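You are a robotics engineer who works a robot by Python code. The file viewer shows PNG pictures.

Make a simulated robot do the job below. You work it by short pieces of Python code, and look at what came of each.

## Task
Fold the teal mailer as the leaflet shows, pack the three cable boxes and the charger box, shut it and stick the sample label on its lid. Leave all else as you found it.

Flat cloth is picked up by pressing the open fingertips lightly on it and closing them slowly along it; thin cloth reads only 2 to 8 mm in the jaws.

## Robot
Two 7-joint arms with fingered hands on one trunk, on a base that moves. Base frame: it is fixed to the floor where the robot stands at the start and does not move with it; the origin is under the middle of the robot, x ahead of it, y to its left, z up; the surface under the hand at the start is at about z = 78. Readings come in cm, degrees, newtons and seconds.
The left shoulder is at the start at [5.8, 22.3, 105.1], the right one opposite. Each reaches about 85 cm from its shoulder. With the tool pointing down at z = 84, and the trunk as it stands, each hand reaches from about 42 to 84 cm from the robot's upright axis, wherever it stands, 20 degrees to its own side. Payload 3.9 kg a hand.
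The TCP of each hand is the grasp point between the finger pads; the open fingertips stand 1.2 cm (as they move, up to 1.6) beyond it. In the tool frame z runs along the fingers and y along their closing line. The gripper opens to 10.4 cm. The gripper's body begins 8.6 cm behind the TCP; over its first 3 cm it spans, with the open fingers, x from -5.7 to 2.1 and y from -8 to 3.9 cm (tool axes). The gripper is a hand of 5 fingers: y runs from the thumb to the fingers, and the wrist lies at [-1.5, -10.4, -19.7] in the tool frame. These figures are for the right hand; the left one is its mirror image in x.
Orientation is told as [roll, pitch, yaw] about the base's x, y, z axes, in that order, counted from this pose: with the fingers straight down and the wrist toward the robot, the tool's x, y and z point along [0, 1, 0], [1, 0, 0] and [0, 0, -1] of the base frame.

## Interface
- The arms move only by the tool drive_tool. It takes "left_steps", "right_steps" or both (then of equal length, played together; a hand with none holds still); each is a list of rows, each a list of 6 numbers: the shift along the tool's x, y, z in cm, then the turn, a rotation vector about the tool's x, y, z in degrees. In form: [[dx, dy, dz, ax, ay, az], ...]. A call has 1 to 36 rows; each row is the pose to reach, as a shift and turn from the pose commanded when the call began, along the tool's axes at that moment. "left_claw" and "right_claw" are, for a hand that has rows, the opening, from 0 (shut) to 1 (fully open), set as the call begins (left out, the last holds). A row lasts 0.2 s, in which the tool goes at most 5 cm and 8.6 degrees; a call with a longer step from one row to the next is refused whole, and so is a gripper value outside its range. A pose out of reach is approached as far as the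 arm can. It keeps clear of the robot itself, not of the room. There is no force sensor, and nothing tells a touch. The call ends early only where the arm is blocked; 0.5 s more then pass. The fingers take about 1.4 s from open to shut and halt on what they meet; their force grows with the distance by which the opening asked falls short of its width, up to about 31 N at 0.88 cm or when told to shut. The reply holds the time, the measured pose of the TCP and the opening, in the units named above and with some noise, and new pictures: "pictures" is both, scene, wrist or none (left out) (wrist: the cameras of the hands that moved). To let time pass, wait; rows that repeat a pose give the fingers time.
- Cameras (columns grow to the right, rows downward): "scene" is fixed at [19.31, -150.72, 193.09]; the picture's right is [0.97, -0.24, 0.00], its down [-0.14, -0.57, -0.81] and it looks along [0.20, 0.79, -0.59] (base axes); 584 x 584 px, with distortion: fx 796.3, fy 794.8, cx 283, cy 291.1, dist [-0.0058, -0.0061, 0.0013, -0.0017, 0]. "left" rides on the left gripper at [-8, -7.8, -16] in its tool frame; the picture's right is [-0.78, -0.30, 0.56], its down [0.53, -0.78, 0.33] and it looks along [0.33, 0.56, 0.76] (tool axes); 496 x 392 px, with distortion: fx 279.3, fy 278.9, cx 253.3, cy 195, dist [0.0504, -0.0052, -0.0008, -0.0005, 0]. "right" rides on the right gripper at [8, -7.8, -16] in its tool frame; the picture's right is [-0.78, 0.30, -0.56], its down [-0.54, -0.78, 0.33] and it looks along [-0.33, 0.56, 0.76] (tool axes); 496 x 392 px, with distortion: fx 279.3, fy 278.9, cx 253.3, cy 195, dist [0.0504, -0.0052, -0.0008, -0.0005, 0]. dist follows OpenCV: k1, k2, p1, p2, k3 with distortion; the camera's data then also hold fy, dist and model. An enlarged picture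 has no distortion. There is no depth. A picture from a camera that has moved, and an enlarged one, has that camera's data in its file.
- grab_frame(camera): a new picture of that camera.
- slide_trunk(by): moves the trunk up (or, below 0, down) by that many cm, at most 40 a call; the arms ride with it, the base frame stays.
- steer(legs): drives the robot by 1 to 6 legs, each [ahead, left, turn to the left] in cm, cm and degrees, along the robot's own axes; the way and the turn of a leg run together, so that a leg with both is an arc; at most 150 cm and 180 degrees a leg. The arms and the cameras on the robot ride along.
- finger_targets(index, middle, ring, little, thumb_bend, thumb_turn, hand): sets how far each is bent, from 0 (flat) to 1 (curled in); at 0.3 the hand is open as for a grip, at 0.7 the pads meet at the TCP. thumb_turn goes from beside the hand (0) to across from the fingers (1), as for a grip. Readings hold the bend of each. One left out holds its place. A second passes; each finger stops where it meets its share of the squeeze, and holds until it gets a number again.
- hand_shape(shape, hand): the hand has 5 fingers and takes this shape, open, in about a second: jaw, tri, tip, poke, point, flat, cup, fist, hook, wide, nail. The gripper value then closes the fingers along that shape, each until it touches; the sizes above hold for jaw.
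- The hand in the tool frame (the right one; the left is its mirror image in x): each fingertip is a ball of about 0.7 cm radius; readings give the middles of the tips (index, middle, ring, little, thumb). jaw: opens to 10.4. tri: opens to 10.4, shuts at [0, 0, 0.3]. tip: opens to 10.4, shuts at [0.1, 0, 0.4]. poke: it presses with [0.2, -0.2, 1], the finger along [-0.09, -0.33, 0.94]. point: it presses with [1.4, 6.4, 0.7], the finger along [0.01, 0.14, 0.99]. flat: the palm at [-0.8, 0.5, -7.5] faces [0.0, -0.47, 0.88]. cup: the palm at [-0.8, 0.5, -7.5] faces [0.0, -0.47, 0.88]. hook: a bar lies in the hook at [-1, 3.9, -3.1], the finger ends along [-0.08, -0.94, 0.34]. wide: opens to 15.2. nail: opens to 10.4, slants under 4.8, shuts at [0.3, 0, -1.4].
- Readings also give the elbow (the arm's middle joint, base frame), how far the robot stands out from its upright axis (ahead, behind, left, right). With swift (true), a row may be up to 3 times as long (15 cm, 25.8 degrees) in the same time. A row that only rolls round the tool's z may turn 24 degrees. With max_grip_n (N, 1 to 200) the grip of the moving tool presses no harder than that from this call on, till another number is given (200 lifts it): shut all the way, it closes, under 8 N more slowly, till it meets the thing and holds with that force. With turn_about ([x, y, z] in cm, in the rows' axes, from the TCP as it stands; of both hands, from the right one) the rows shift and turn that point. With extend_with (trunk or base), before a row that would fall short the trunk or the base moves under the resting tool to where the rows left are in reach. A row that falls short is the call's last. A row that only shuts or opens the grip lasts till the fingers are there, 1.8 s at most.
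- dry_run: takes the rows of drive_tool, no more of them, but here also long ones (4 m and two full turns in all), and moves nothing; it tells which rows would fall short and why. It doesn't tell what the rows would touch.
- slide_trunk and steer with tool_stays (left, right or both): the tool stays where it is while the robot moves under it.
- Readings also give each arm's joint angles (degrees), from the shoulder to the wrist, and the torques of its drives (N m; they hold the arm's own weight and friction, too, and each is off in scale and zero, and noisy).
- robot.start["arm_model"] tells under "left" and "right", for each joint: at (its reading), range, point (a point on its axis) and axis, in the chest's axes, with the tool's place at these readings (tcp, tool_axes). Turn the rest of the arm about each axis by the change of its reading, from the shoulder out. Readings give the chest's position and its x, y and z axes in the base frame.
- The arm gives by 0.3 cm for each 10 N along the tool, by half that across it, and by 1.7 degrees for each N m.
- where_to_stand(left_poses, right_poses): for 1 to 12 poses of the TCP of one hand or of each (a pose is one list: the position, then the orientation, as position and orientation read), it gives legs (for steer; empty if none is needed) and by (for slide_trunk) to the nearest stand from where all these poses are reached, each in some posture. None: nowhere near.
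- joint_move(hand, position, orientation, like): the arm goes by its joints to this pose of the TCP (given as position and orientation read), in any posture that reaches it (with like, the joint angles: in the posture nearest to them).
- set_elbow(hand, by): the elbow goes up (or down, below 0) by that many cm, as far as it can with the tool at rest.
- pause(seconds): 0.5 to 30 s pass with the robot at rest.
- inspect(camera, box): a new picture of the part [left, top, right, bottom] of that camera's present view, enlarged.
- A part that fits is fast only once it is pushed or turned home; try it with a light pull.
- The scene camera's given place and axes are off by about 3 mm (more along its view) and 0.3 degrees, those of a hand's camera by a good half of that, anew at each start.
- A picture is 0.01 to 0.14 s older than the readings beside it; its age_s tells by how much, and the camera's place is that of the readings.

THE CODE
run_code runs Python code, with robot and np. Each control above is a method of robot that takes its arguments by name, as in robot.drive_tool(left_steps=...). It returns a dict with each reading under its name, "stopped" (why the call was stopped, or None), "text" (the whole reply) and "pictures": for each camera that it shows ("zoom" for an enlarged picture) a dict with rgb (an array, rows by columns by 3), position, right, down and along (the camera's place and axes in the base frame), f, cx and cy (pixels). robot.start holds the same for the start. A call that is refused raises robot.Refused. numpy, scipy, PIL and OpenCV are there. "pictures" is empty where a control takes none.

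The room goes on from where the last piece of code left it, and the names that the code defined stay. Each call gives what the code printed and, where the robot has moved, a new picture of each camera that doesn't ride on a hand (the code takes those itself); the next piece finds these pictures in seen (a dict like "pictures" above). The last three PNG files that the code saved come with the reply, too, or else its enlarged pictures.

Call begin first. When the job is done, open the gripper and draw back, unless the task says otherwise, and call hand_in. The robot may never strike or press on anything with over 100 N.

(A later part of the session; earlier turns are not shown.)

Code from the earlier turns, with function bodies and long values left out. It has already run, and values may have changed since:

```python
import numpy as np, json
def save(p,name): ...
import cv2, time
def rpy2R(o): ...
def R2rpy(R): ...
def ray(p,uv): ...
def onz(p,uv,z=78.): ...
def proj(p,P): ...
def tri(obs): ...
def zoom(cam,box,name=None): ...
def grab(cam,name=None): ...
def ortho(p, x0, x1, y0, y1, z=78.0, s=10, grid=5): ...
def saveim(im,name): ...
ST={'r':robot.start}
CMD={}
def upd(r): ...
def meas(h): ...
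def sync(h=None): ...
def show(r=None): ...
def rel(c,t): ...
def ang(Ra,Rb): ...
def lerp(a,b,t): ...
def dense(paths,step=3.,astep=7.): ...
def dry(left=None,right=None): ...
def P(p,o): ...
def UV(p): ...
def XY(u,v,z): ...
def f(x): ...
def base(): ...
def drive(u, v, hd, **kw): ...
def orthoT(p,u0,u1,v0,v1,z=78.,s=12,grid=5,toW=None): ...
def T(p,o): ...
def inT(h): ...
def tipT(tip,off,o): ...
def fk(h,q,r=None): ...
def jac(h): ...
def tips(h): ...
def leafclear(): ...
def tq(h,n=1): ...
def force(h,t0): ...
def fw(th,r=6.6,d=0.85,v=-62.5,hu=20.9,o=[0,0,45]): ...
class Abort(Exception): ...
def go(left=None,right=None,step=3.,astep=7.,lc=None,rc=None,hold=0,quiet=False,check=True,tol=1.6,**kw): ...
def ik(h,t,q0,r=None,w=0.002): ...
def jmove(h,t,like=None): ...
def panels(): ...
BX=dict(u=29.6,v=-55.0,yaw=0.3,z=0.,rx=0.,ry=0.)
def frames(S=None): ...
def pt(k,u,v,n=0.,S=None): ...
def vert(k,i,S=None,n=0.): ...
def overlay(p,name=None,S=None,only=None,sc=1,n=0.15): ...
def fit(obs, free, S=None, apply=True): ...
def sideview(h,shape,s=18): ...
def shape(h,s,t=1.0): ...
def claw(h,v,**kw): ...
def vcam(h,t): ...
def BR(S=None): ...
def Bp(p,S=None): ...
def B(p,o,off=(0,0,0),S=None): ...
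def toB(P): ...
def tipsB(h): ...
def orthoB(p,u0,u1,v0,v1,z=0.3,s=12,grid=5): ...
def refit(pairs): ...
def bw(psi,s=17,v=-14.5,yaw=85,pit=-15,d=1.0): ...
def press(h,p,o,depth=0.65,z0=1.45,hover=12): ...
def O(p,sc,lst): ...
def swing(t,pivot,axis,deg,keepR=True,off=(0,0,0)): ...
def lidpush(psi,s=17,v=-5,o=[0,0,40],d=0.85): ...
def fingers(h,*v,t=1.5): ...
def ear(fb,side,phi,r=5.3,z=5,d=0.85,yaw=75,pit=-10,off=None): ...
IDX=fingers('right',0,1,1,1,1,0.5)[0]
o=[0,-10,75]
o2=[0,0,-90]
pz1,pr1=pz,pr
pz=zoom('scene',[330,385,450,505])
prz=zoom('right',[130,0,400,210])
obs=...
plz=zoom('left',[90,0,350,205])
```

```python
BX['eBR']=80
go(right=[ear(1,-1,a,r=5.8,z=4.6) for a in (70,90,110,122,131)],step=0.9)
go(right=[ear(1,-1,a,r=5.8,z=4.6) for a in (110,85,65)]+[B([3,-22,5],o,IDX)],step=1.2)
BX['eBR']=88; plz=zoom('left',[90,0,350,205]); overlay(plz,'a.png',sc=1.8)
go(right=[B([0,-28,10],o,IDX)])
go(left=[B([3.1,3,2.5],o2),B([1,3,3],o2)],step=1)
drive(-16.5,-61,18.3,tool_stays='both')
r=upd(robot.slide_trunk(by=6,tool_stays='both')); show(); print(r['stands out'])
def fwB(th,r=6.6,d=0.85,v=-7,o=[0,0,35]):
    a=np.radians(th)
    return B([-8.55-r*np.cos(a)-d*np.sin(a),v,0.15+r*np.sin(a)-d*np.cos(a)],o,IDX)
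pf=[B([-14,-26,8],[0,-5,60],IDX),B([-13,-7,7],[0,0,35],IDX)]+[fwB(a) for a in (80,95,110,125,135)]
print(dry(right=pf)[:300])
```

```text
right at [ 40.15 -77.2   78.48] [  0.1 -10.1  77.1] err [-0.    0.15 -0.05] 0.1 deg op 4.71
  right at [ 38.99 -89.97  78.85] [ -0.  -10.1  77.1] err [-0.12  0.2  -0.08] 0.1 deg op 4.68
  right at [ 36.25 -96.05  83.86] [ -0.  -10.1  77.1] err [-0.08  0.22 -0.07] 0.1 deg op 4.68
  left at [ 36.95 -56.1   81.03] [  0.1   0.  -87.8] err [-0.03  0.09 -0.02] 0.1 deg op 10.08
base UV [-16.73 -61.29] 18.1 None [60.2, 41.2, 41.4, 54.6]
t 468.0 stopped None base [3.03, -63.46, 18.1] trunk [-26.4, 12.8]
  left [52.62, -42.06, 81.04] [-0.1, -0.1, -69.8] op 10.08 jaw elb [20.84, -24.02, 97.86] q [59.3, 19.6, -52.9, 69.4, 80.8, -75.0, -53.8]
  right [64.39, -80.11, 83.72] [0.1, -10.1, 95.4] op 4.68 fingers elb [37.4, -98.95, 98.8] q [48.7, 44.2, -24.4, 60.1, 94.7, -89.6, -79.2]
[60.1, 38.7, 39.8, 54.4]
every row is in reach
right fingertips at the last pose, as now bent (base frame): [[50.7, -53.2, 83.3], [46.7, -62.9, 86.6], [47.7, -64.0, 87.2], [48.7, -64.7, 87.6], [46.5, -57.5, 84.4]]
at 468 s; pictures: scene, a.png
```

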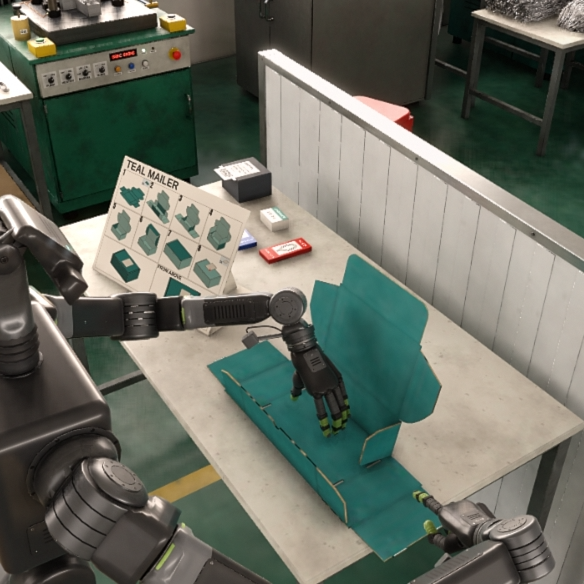

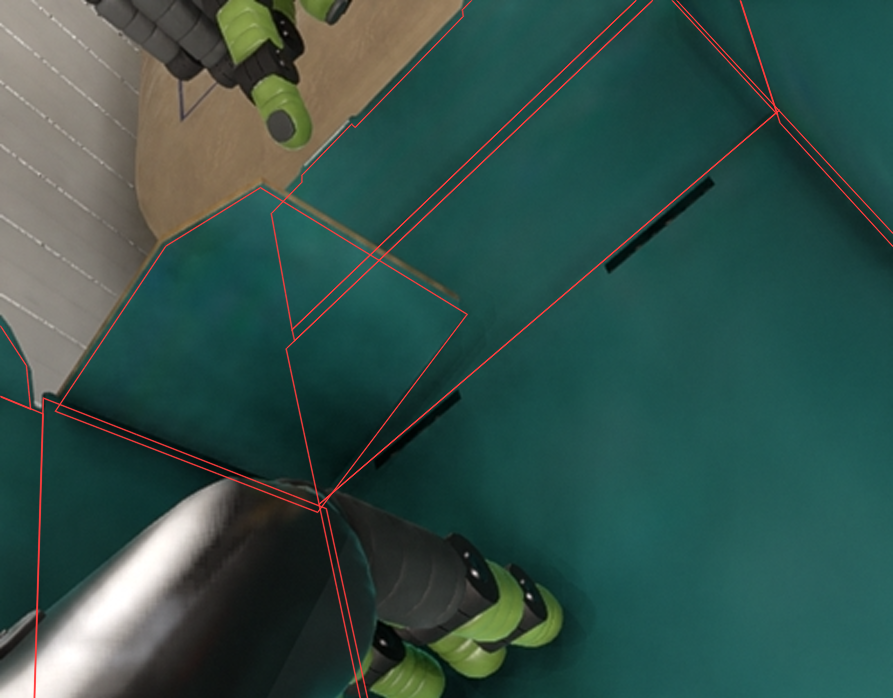

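```python
t0=press('left',[2.2,3],o2,depth=0.9,hover=3)
go(right=pf[:2]); go(right=pf[2:],step=0.8); print(force('left',t0),tipsB('right')[0])
BX['F']=133; pz=zoom('scene',[190,300,474,584]); overlay(pz,'a.png',sc=1.5)
go(right=[fwB(110),fwB(85),B([-13,-7,7],[0,0,35],IDX)],step=1.2)
BX['F']=89; pz=zoom('scene',[190,300,474,584]); overlay(pz,'b.png',sc=1.5); pl=grab('left'); overlay(pl,'c.png',sc=1.5);
```

```text
left press [-1.5   2.28 10.79] 
 [[ 1.6  -2.89  1.01]
 [ 3.34 -2.93  0.99]
 [ 5.   -3.02  1.27]
 [ 6.49 -2.87  3.2 ]
 [ 2.22  8.82  0.97]]
  right at [ 16.43 -73.44  82.35] [-0.1 -0.3 37.3] err [-0.03  0.04 -0.21] 0.4 deg op 4.68
  right at [ 24.64 -73.05  80.85] [-0.3 -0.5 37.7] err [-0.33  0.12 -0.13] 0.8 deg op 4.97
[0.38 1.72 9.55] [-4.59 -6.72  5.81]
  right at [ 16.33 -73.52  82.46] [ 0.   0.  37.3] err [-0.13 -0.04 -0.1 ] 0.2 deg op 4.75
at 483 s; pictures: scene, a.png, b.png, c.png
```

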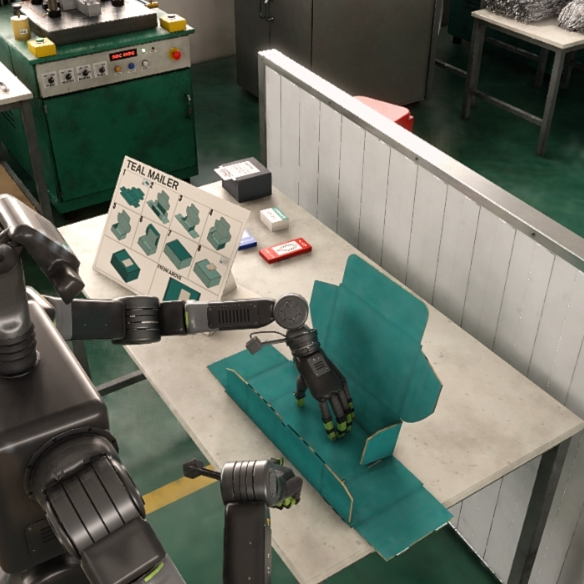

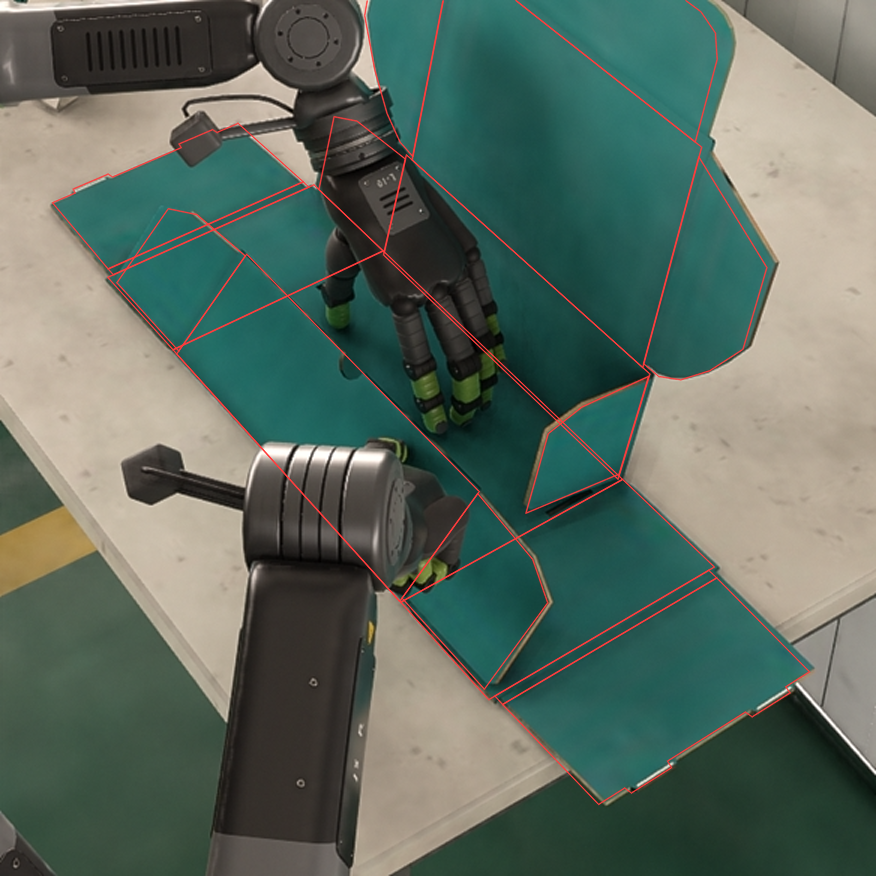

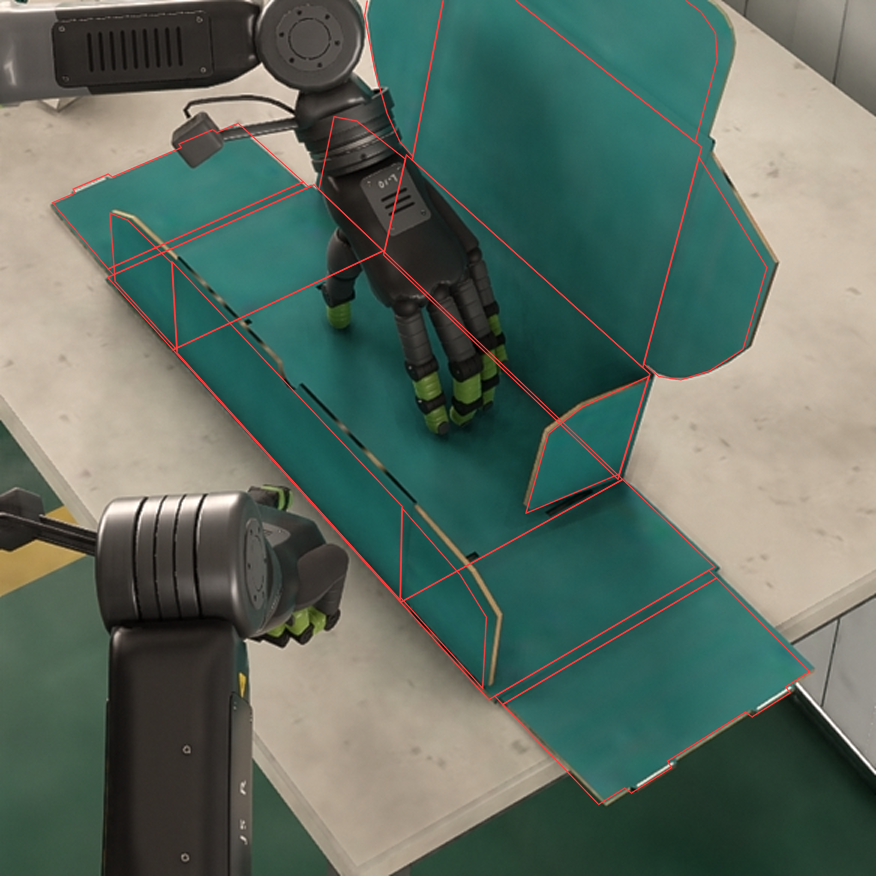

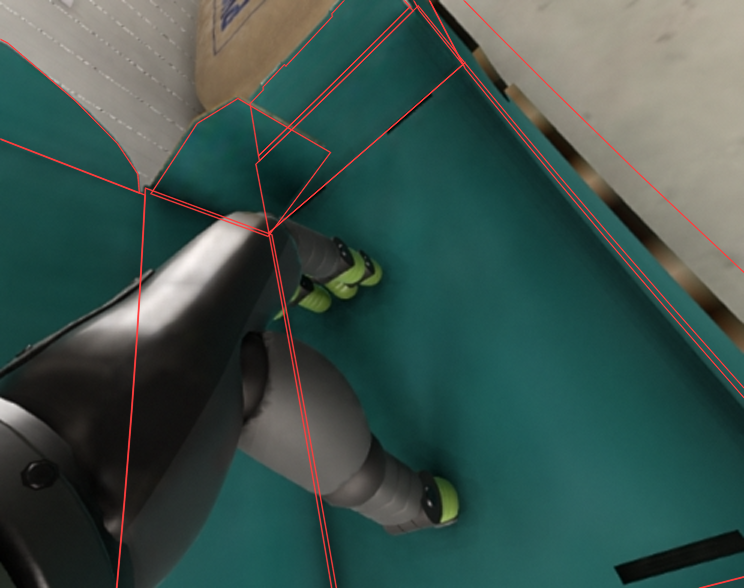

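```python
go(left=[B([2.2,3,2.3],o2),B([-5,3,2.3],o2)],step=1.5)
go(left=B([-6.5,3,2.3],o2),step=0.4); t0=tq('left')
go(left=B([-6.5,3,0.55],o2),step=0.5); print(force('left',t0),tipsB('left'))
go(right=[B([-14,-22,7],[0,-5,55],IDX),B([-12,-18,4.2],[0,-10,68],IDX)])
BX['F']=88; pz=zoom('scene',[190,300,474,584]); overlay(pz,'b.png',sc=1.5); pr=grab('right'); overlay(pr,'c.png',sc=1.5);
```

```text
left at [ 30.92 -56.51  80.42] [  0.   -0.1 -87.9] err [-0.06 -0.1   0.07] 0.1 deg op 9.76
  left at [ 29.51 -56.49  80.47] [  0.   -0.1 -87.8] err [ 0.02 -0.03  0.12] 0.1 deg op 9.76
  left at [ 29.5  -56.7   79.32] [  0.4  -1.2 -87.7] err [ 0.02 -0.24  0.72] 1.3 deg op 10.21
[ 0.97 -0.86  8.27] [[-7.1  -2.97  1.1 ]
 [-5.39 -3.15  1.1 ]
 [-3.69 -3.09  1.36]
 [-2.21 -2.93  3.3 ]
 [-6.55  8.71  1.05]]
  right at [ 22.83 -86.4   78.17] [ -0.  -10.   70.4] err [-0.04  0.16  0.04] 0.3 deg op 4.75
at 492 s; pictures: scene, b.png, c.png
```

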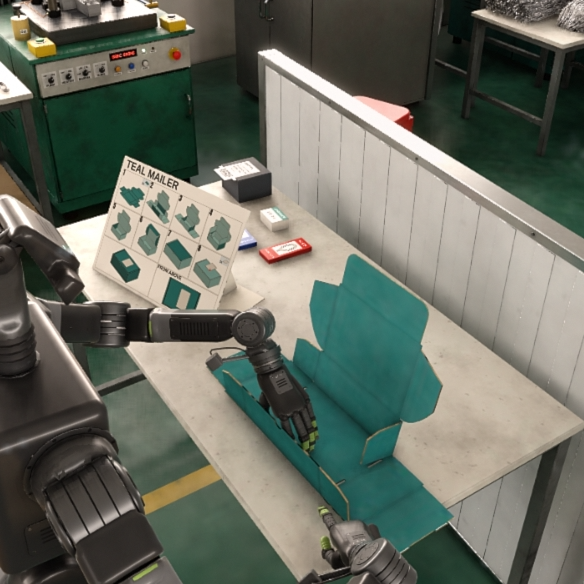

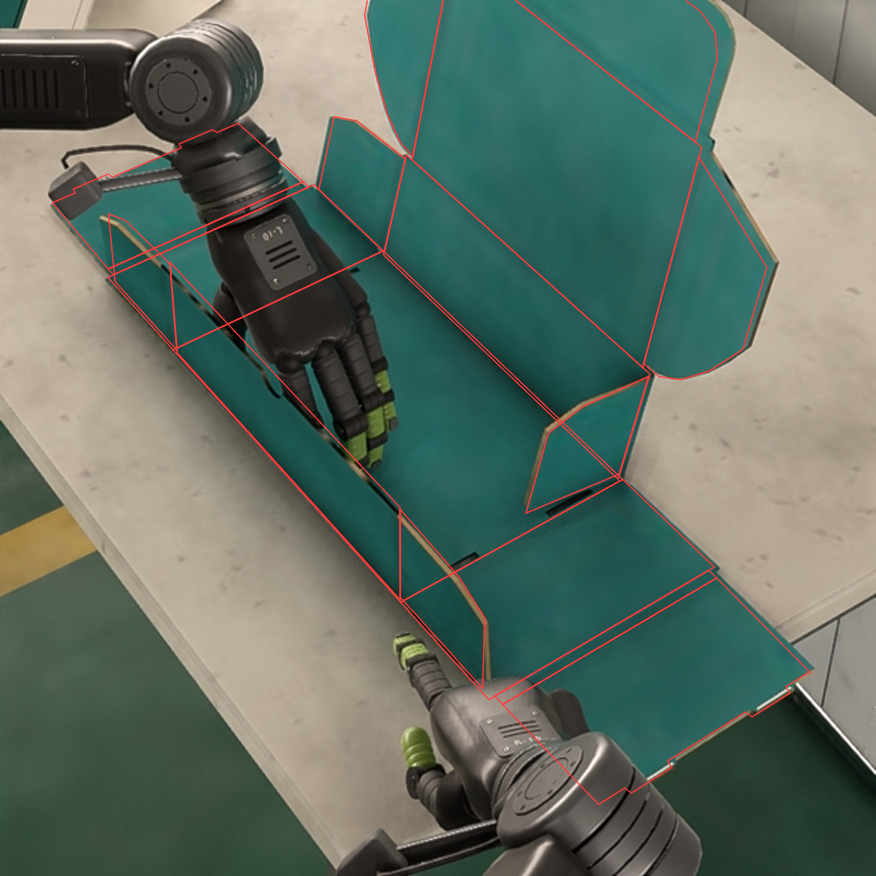

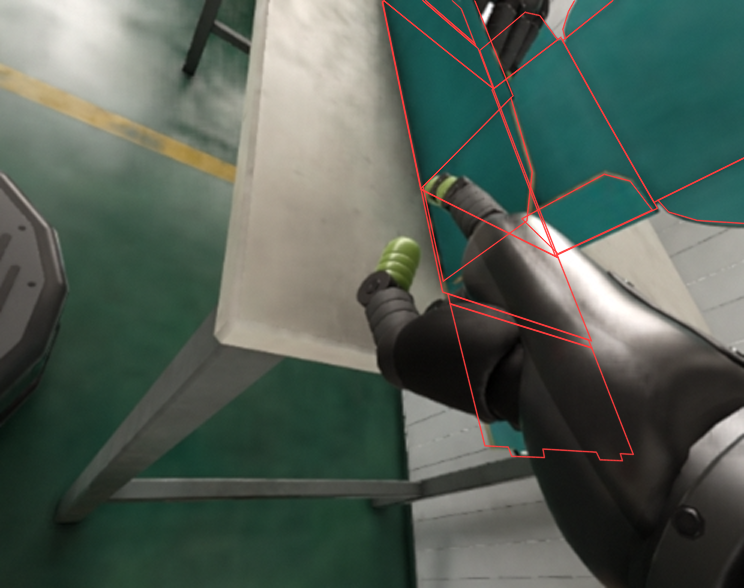

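```python
BX['F']=86.5
kw_=dict(r=5.8,z=4.4,yaw=72)
go(right=[ear(-1,-1,a,**kw_) for a in (0,15,30,45)],step=0.7)
BX['eFR']=45; overlay(grab('right'),'a.png',sc=1.5)
assert ang(meas('right')[1],CMD['right'][1])<1.2
go(right=[ear(-1,-1,a,**kw_) for a in (60,75,90,105,120,130)],step=0.7)
go(right=[ear(-1,-1,a,**kw_) for a in (110,85,65)]+[B([-4,-22,5],[0,-10,72],IDX)],step=1.2)
BX['eFR']=88; pz=zoom('scene',[190,300,474,584]); overlay(pz,'b.png',sc=1.5); pl=grab('left'); overlay(pl,'c.png',sc=1.5);
```

```text
right at [ 30.09 -85.4   78.17] [  0.  -10.2  74.5] err [-0.06  0.13 -0.16] 0.4 deg op 4.5
  right at [ 31.36 -77.49  78.28] [  0.  -10.3  74.2] err [ 0.01  0.21 -0.05] 0.3 deg op 4.73
  right at [ 31.62 -90.22  78.98] [  0.  -10.3  74.3] err [-0.02  0.16  0.05] 0.4 deg op 4.71
at 506 s; pictures: scene, a.png, b.png, c.png
```

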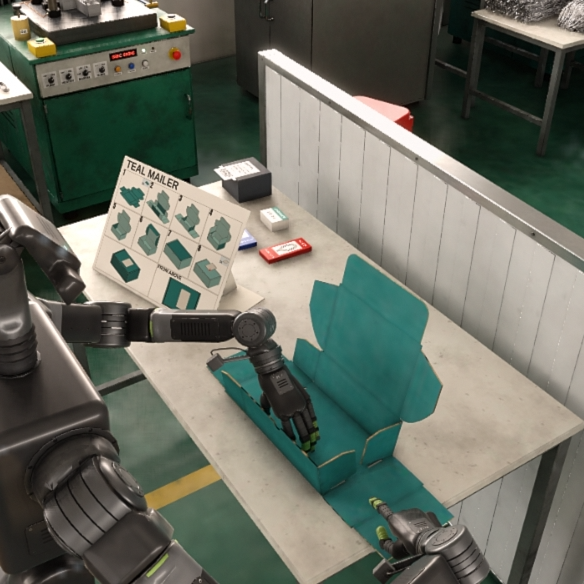

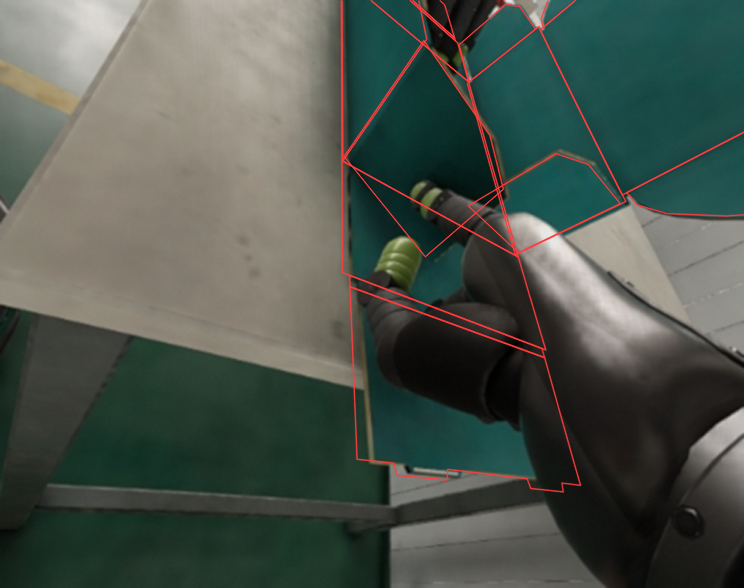

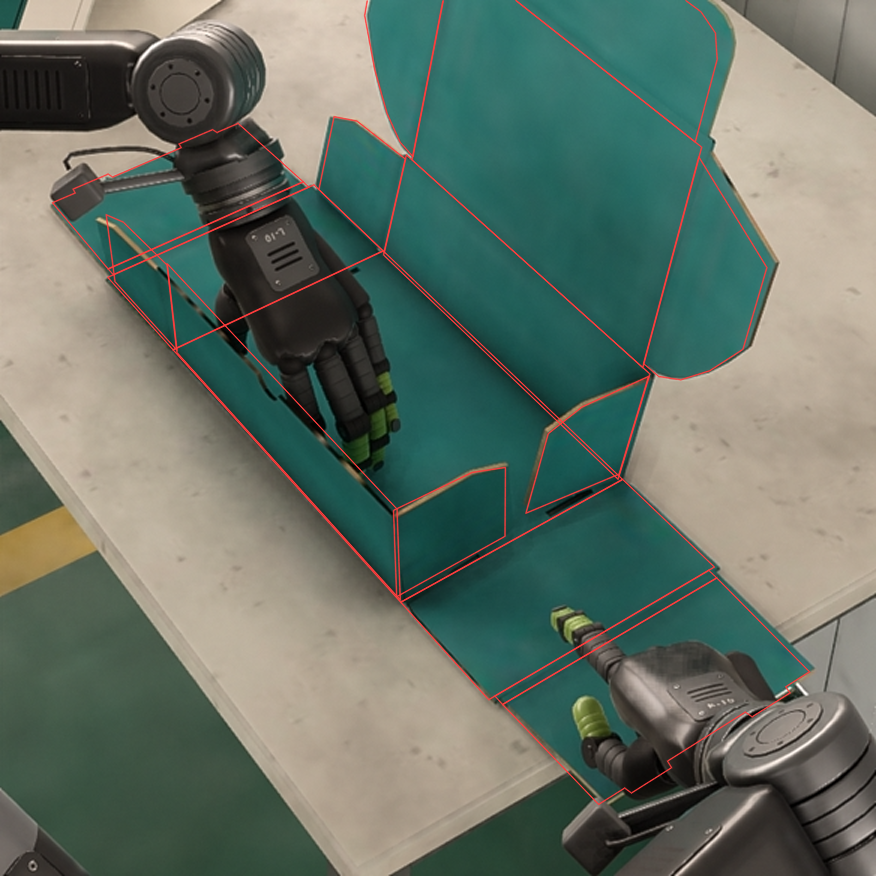

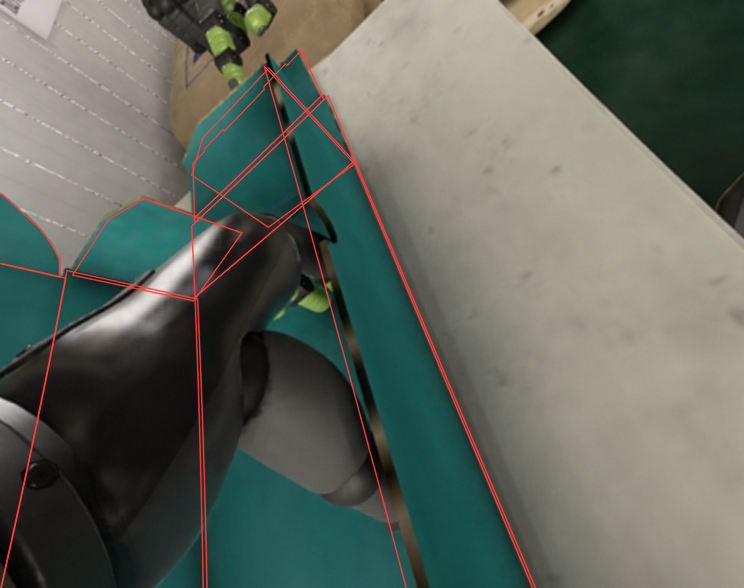

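```python
BX.update(F=85,eFR=87,eBR=87)
go(left=[B([-6.5,3,2.3],o2),B([-4,3,2.5],o2),B([-4,4,13],o2),T([26,-36,104],[0,0,-60])],step=2.5)
go(right=[B([-6,-26,16],[0,-10,60],IDX)])
shape('right','jaw'); claw('right',0.55)
r=upd(robot.slide_trunk(by=6)); sync(); print(r['stands out'],leafclear())
o=[0,0,0]; S1=dict(BX,u=31.5,v=-63,yaw=36); Sm=dict(BX,u=34,v=-61,yaw=19)
pp=[B([-9,-16,16],[0,0,15]),B([-9,-2.5,14],o),B([-9,-2.5,4.5],o),B([-9,-2.5,4.7],o,S=Sm),B([-9,-2.5,4.6],o,S=S1),B([-9,-2.5,14],o,S=S1)]
print(dry(right=pp)[:400])
```

```text
left at [ 25.91 -35.91 103.87] [ -0.1  -0.1 -59.8] err [-0.09  0.09 -0.13] 0.2 deg op 9.73
  right at [ 27.95 -93.79  89.76] [ 0.2 -9.9 62.4] err [ 0.01  0.2  -0.17] 0.4 deg op 4.71
[50.9, 35.3, 56.7, 57.0] 28.77531361074978
every row is in reach
right fingertips at the last pose, as now bent (base frame): [[47.7, -55.8, 91.7], [49.2, -56.7, 91.7], [50.5, -57.6, 92.1], [51.9, -58.4, 93.3], [44.0, -61.8, 91.8]]
at 519 s; pictures: scene
```

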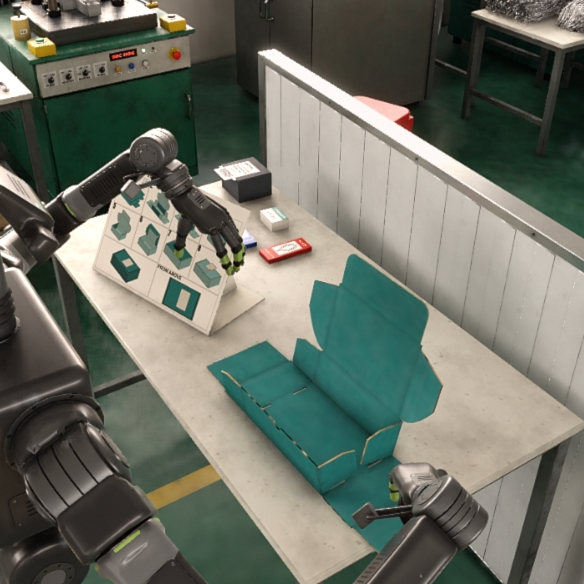

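```python
go(right=pp[:2]); go(right=pp[2],step=2)
claw('right',0,max_grip_n=25); print(ST['r']['right_opening'])
go(right=pp[3:5],step=0.8,astep=2.2)
BX.update(S1); claw('right',0.55); go(right=pp[5])
go(right=B([-8,-10,16],[0,0,35]))
pr=grab('right'); overlay(pr,'a.png',sc=1.5); saveim(orthoB(pr,-14,14,-24,34,0.3,16,2),'b.png')
pz=zoom('scene',[160,250,494,584]); overlay(pz,'c.png',sc=1.5);
```

```text
right at [ 27.16 -62.04  92.11] [ 0.1 -0.3  2. ] err [-0.03  0.01  0.06] 0.3 deg op 5.73
  right at [ 27.2  -62.08  82.54] [ 0.  -0.2  2. ] err [ 0.01 -0.03 -0.01] 0.2 deg op 5.73
0.15
  right at [ 25.74 -70.34  82.59] [ 0.2  0.  35.8] err [ 0.06 -0.03 -0.06] 0.3 deg op 0.04
  right at [ 25.54 -70.36  92.15] [ 0.3  0.  35.8] err [-0.15 -0.05  0.1 ] 0.4 deg op 5.69
  right at [ 30.84 -75.96  94.07] [ 0.3  0.1 70.8] err [-0.07 -0.16  0.02] 0.4 deg op 5.69
at 537 s; pictures: scene, a.png, b.png, c.png
```

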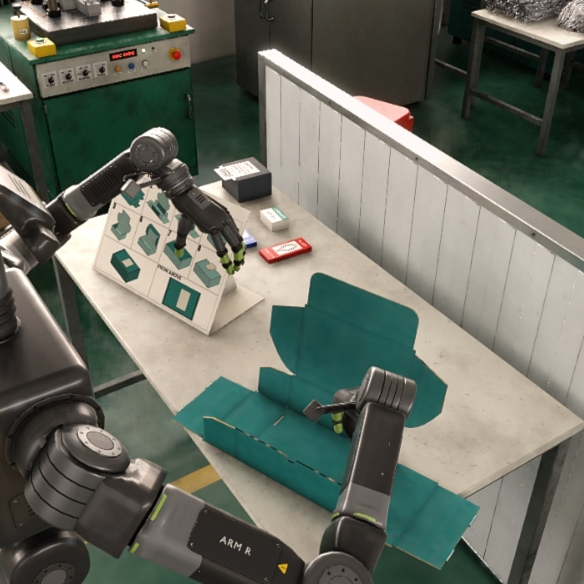

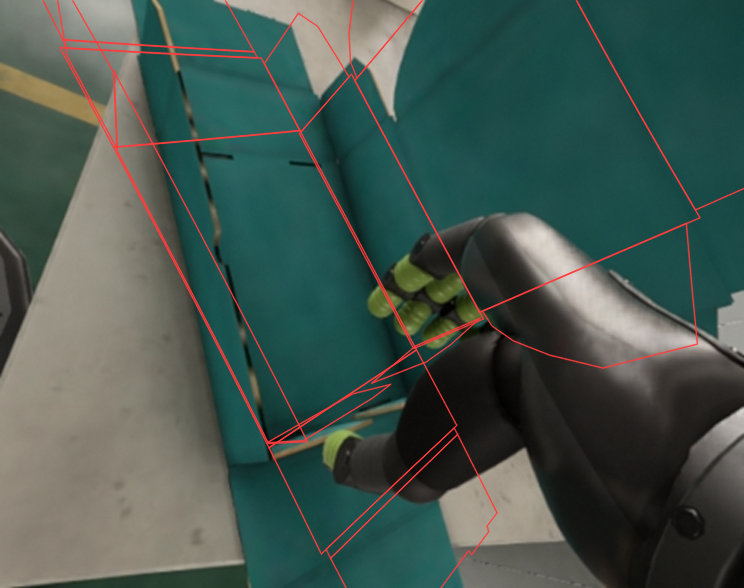

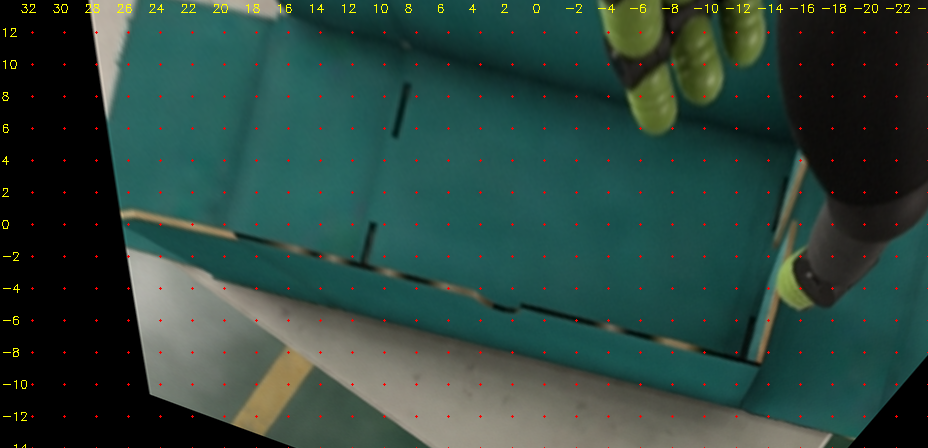

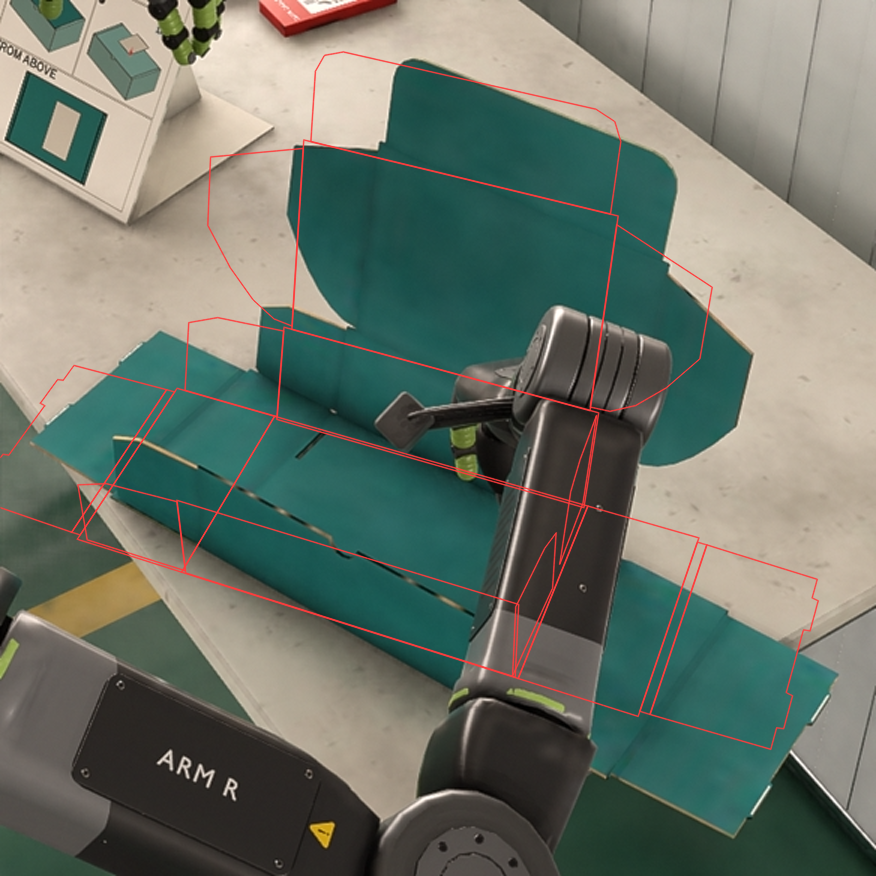

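```python
refit([((6.2,12.2),(8.75,8.5)),((2.75,12.2),(5.44,9.31)),((-2.75,12.2),(0.13,10.69)),((-2.75,-12.2),(-5.8,-13.06))])
S1=dict(BX,u=31.5,v=-64,yaw=37); o=[0,0,0]
pp=[B([-9,-2.5,14],o),B([-9,-2.5,4.5],o),B([-9,-2.5,4.7],[0,0,13.5]),B([-9,-2.5,4.7],[0,0,13.5],S=S1)]
print(dry(right=pp)[:100])
go(right=pp[0]); go(right=pp[1],step=2); claw('right',0,max_grip_n=25)
go(right=pp[2:],step=0.6,astep=2.2)
BX.update(S1); claw('right',0.55); go(right=B([-9,-2.5,14],[0,0,13.5]))
go(right=B([-8,-10,16],[0,0,35]))
pr=grab('right'); saveim(orthoB(pr,-14,14,-24,34,0.3,16,2),'b.png')
pz=zoom('scene',[160,250,494,584]); overlay(pz,'c.png',sc=1.5);
```

```text
box 32.4427101956839 -64.60339761196916 22.02828035863177 res [ 0.03 -0.01 -0.01  0.01 -0.03 -0.04  0.01  0.03]
every row is in reach
right fingertips at the last pose, as now bent (base frame): [[47.4, -56.4, 82
  right at [ 25.1  -70.32  92.11] [ 0.2  0.2 21.6] err [ 0.06 -0.02  0.06] 0.5 deg op 5.69
  right at [ 25.04 -70.25  82.6 ] [ 0.2  0.3 21.9] err [0.   0.05 0.05] 0.4 deg op 5.69
  right at [ 25.74 -71.57  82.8 ] [-0.1 -0.1 50.3] err [-0.07 -0.16  0.05] 0.2 deg op 0.0
  right at [ 25.85 -71.48  92.15] [-0.1 -0.2 50.4] err [ 0.03 -0.06  0.1 ] 0.2 deg op 5.68
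  right at [ 30.96 -76.86  94.05] [ 0.2 -0.1 72.1] err [-0.16 -0.06  0.  ] 0.2 deg op 5.68
at 554 s; pictures: scene, b.png, c.png
```

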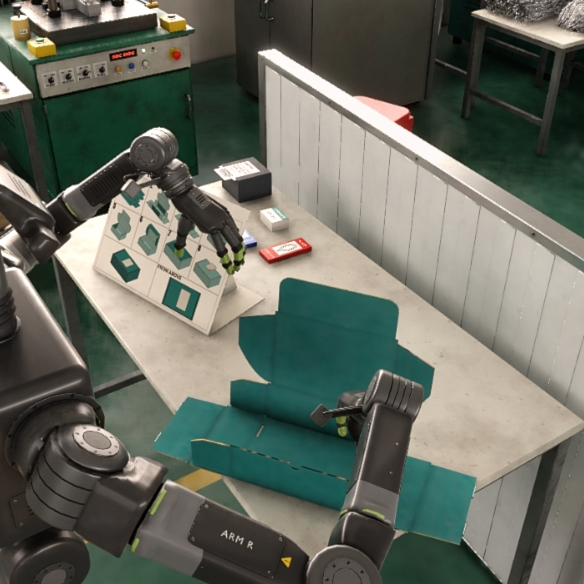

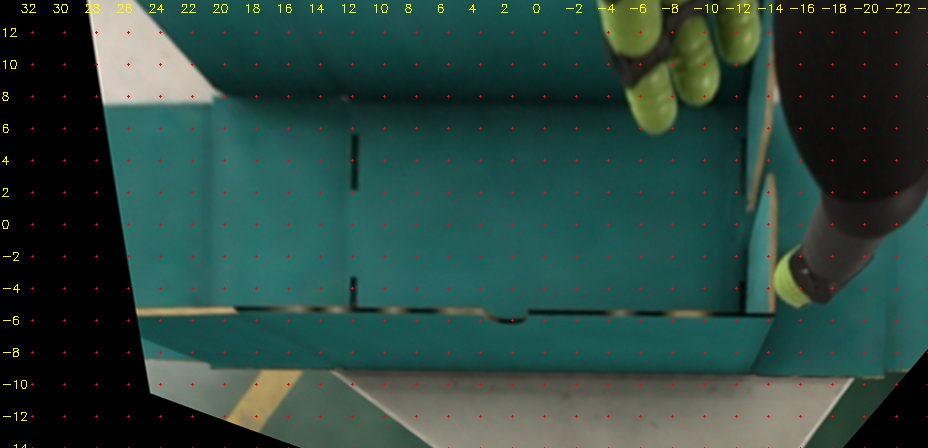

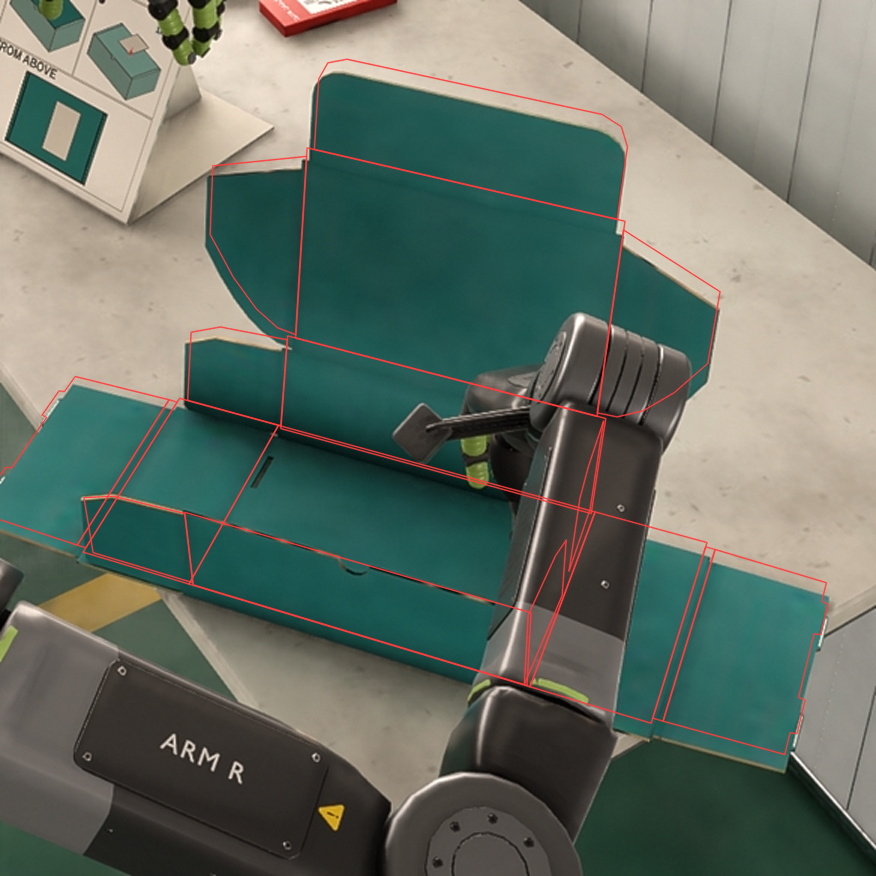

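```python
refit([((6.2,12.15),(5.56,11.8)),((2.75,12.15),(2.19,11.87)),((-2.75,12.15),(-3.38,11.94)),((2.75,-12.15),(1.88,-12.44)),((-2.75,-12.15),(-3.56,-12.44))])
drive(-15.5,-66.5,30,tool_stays='both'); r=upd(robot.slide_trunk(by=-3,tool_stays='both')); sync(); show(); print(r['stands out'],leafclear())
shape('left','point'); IDL=fingers('left',0,1,1,1,1,0.5)[0]
ol=[0,-10,-75]; o3=[0,0,90]
print(dry(right=[B([-2,-3,14],o3),B([3.1,-3,0.6],o3),B([-6.5,-3,0.6],o3)])[:300])
pb=[B([11.5,27,16],ol,IDL),B([11.5,25,5],ol,IDL),B([11.5,18,4.6],ol,IDL)]+[ear(1,1,a,r=5.8,z=4.6,off=IDL) for a in (0,30,60,90,130)]
print(dry(left=pb)[:300])
print(dry(left=[B([-3,25,6],ol,IDL),B([-12,25,5],ol,IDL)]+[ear(-1,1,a,r=5.8,z=4.6,off=IDL) for a in (0,30,60,90,130)])[:300])
```

```text
box 31.08475975529256 -64.65364477818727 36.45639728242967 res [ 0.03  0.02 -0.05 -0.02  0.02 -0.04  0.03 -0.01 -0.03  0.04]
base UV [-15.59 -66.11] 30.2 None [53.5, 35.2, 52.2, 57.4]
t 561.4 stopped None base [5.6, -67.7, 30.2] trunk [-29.5, 9.7]
  left [35.72, -26.17, 110.04] [0.0, -0.1, -41.9] op 9.73 jaw elb [5.83, -17.22, 110.4] q [69.6, 43.1, -32.4, 95.2, 93.5, -99.2, -25.8]
  right [53.29, -63.31, 94.04] [0.4, -0.1, 90.0] op 5.68 jaw elb [45.89, -102.39, 108.71] q [56.3, 59.9, -53.1, 112.9, 85.3, -65.0, -14.8]
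[53.5, 37.0, 51.9, 57.6] 28.79567820083028
[[-1.24, 9.71, -2.45], [0.98, -0.71, -5.63], [2.52, -1.01, -6.19], [3.65, -1.02, -6.74], [-2.24, 3.56, -3.47]]
every row is in reach
right fingertips at the last pose, as now bent (base frame): [[45.0, -57.3, 78.3], [46.0, -55.9, 78.3], [46.9, -54.6, 78.7], [47.6, -53.2, 79.9], [51.2, -61.0, 78.4]]
every row is in reach
left fingertips at the last pose, as now bent (base frame): [[44.5, -42.8, 82.6], [35.2, -37.0, 84.0], [35.3, -35.4, 84.4], [35.7, -34.3, 84.9], [38.3, -41.7, 82.5]]
every row is in reach
left fingertips at the last pose, as now bent (base frame): [[39.6, -49.7, 82.6], [30.3, -43.8, 84.0], [30.4, -42.3, 84.4], [30.8, -41.1, 84.9], [33.4, -48.5, 82.5]]
at 568 s; pictures: scene
```

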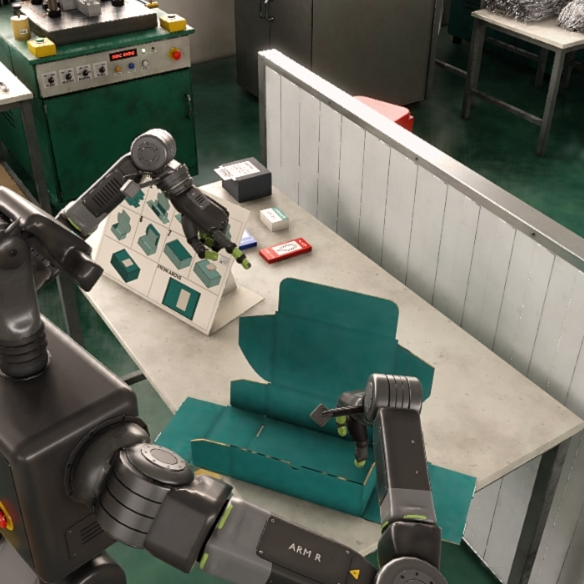

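```python
go(right=B([-1.5,-2,14],o3),rc=1)
go(right=[B([-1.5,-2,3],o3),B([3.3,-2,2.3],o3)],step=2); tr0=tq('right')
go(right=B([3.3,-2,0.55],o3),step=0.5); print(force('right',tr0),tipsB('right'))
go(left=pb[:2]); print(leafclear()); go(left=pb[2],step=1.5); print(leafclear())
pl=grab('left'); overlay(pl,'a.png',sc=1.5); pr=grab('right'); overlay(pr,'b.png',sc=1.5);
```

```text
right at [ 31.11 -67.03  92.07] [ -0.1   0.1 126.5] err [0.04 0.12 0.02] 0.1 deg op 9.8
  right at [ 34.84 -64.26  80.42] [  0.    0.  126.2] err [-0.09  0.04  0.07] 0.3 deg op 9.8
  right at [ 35.02 -64.24  79.21] [ -0.5  -1.  126.3] err [0.1  0.06 0.61] 1.1 deg op 9.73
[-0.45 -3.79 12.77] [[ 2.91  3.81  0.95]
 [ 4.41  3.9   0.97]
 [ 6.18  3.91  1.3 ]
 [ 7.69  3.63  3.26]
 [ 3.43 -7.99  0.97]]
  left at [ 18.91 -30.81  78.91] [ -0.   -9.9 -38.7] err [-0.19  0.24 -0.04] 0.2 deg op 4.75
17.370412982703208
  left at [ 23.31 -36.77  78.52] [  0.   -9.8 -38.7] err [ 0.04 -0.09 -0.03] 0.3 deg op 4.75
19.015761691376866
at 578 s; pictures: scene, a.png, b.png
```

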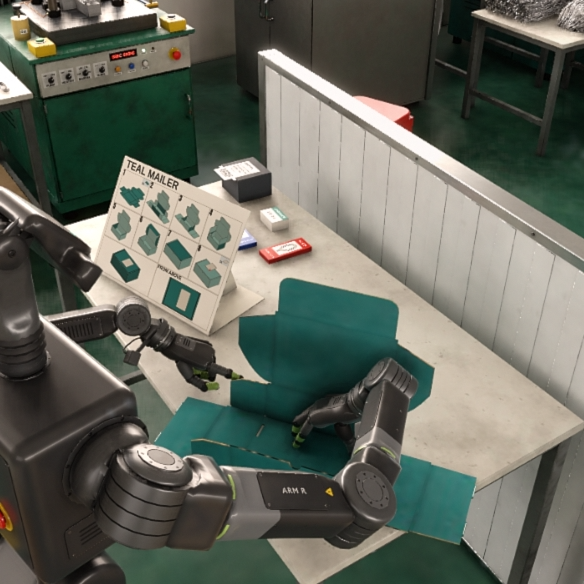

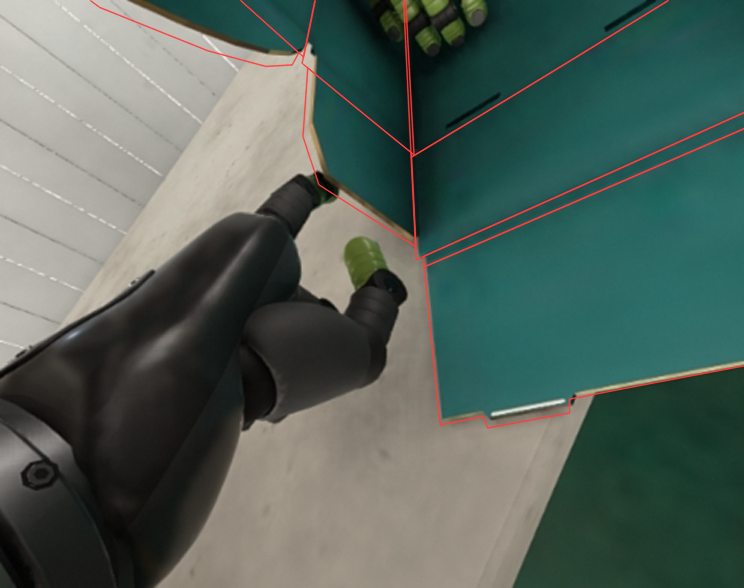

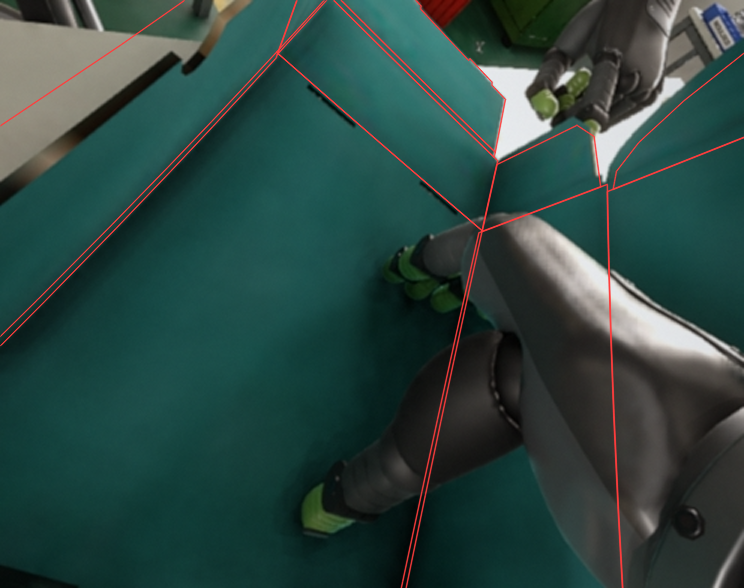

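```python
BX['B']=86
kw_=dict(r=5.8,z=4.6,off=IDL)
go(left=[ear(1,1,a,**kw_) for a in (0,15,30,45)],step=0.7)
assert ang(meas('left')[1],CMD['left'][1])<1.0
go(left=[ear(1,1,a,**kw_) for a in (60,75,90)],step=0.7); BX['B']=80
assert ang(meas('left')[1],CMD['left'][1])<1.0
go(left=[ear(1,1,a,**kw_) for a in (105,120,131)],step=0.7)
go(left=[ear(1,1,a,**kw_) for a in (110,85,65)]+[B([3,22,5],ol,IDL)],step=1.2)
BX['eBL']=87; pl=grab('left'); overlay(pl,'a.png',sc=1.5); pr=grab('right'); overlay(pr,'b.png',sc=1.5);
```

```text
left at [ 18.82 -41.03  78.49] [ -0.1  -9.8 -38.5] err [-0.04  0.02 -0.06] 0.2 deg op 4.52
  left at [ 19.24 -45.5   78.56] [ -0.1 -10.  -38.6] err [-0.06  0.01  0.01] 0.1 deg op 4.39
  left at [ 22.76 -47.94  78.5 ] [ -0.  -10.1 -38.8] err [-0.    0.01 -0.05] 0.3 deg op 4.17
  left at [ 14.01 -38.53  78.86] [  0.  -10.  -38.8] err [-0.04 -0.01 -0.09] 0.3 deg op 4.74
at 589 s; pictures: scene, a.png, b.png
```

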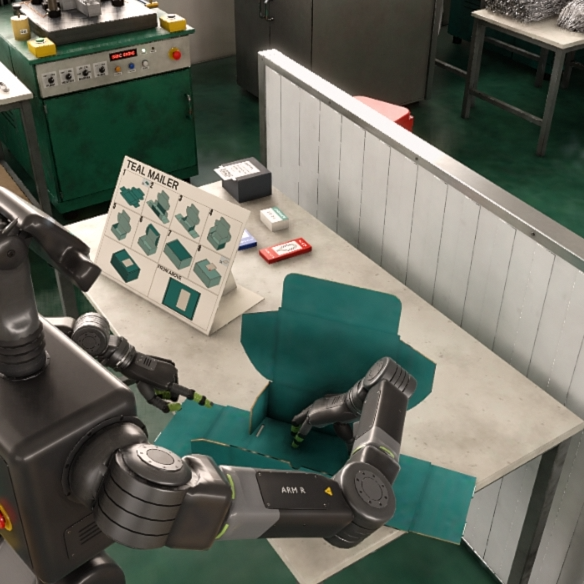

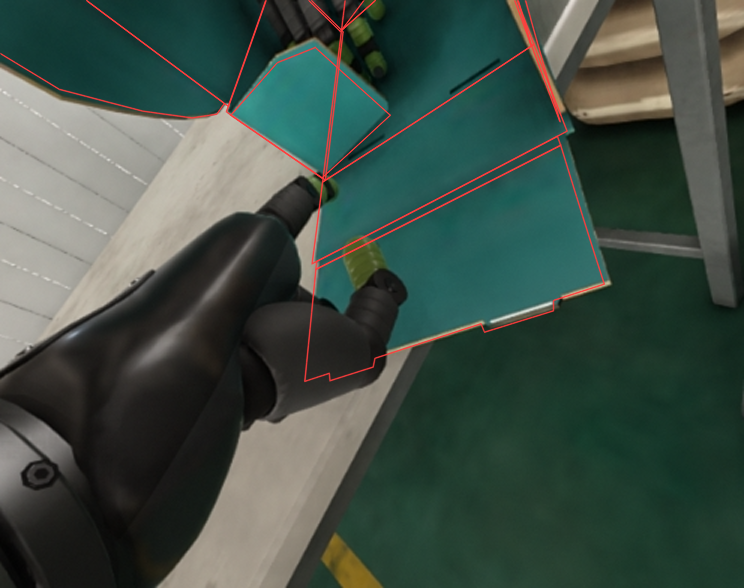

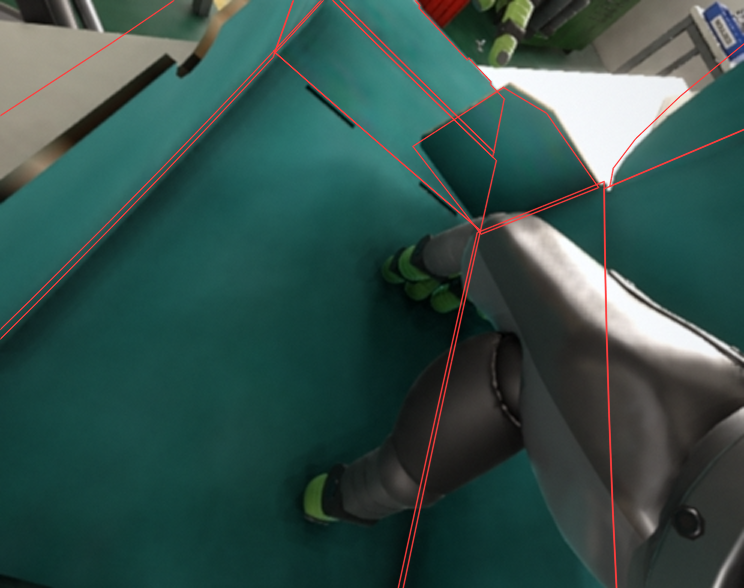

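```python
go(right=[B([3.3,-2,2.3],o3),B([-5,-2,2.3],o3)],step=1.5,rc=1)
go(right=B([-6.5,-2,2.3],o3),step=0.4); tr0=tq('right')
go(right=B([-6.5,-2,0.55],o3),step=0.5); print(force('right',tr0),tipsB('right'))
ol2=[0,-10,-73]
go(left=[B([-3,25,5],ol,IDL),B([-12,23.5,4.6],ol2,IDL),B([-12,18,4.4],ol2,IDL)],step=2); show()
BX['F']=86; pl=grab('left'); overlay(pl,'a.png',sc=1.5); pr=grab('right'); overlay(pr,'b.png',sc=1.5);
```

```text
right at [ 28.28 -69.13  80.49] [ -0.1   0.  126.3] err [0.03 0.1  0.14] 0.2 deg op 9.9
  right at [ 27.1  -70.11  80.36] [ -0.2   0.  126.3] err [0.06 0.02 0.01] 0.3 deg op 9.9
  right at [ 26.99 -70.02  79.28] [ -0.5  -1.1 126.3] err [-0.05  0.11  0.68] 1.2 deg op 9.77
[-1.36 -2.56 14.12] [[-6.98  3.93  1.03]
 [-5.51  4.01  1.14]
 [-3.71  4.03  1.38]
 [-2.2   3.74  3.34]
 [-6.44 -7.88  0.97]]
  left at [  4.04 -50.82  78.26] [  0.3  -9.9 -36.5] err [-0.09  0.05 -0.09] 0.3 deg op 4.74
t 598.6 stopped None base [5.6, -67.7, 30.2] trunk [-29.5, 9.7]
  left [19.55, -47.08, 78.26] [0.3, -9.9, -18.5] op 4.74 fingers elb [-22.32, -34.85, 94.46] q [-24.8, 40.3, -23.4, 140.1, 24.9, -49.6, -6.1]
  right [47.41, -58.46, 79.41] [-0.6, -1.1, 144.4] op 9.46 jaw elb [46.08, -91.61, 100.63] q [50.6, 37.5, -62.1, 87.1, 95.3, -77.3, -77.3]
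at 599 s; pictures: scene, a.png, b.png
```

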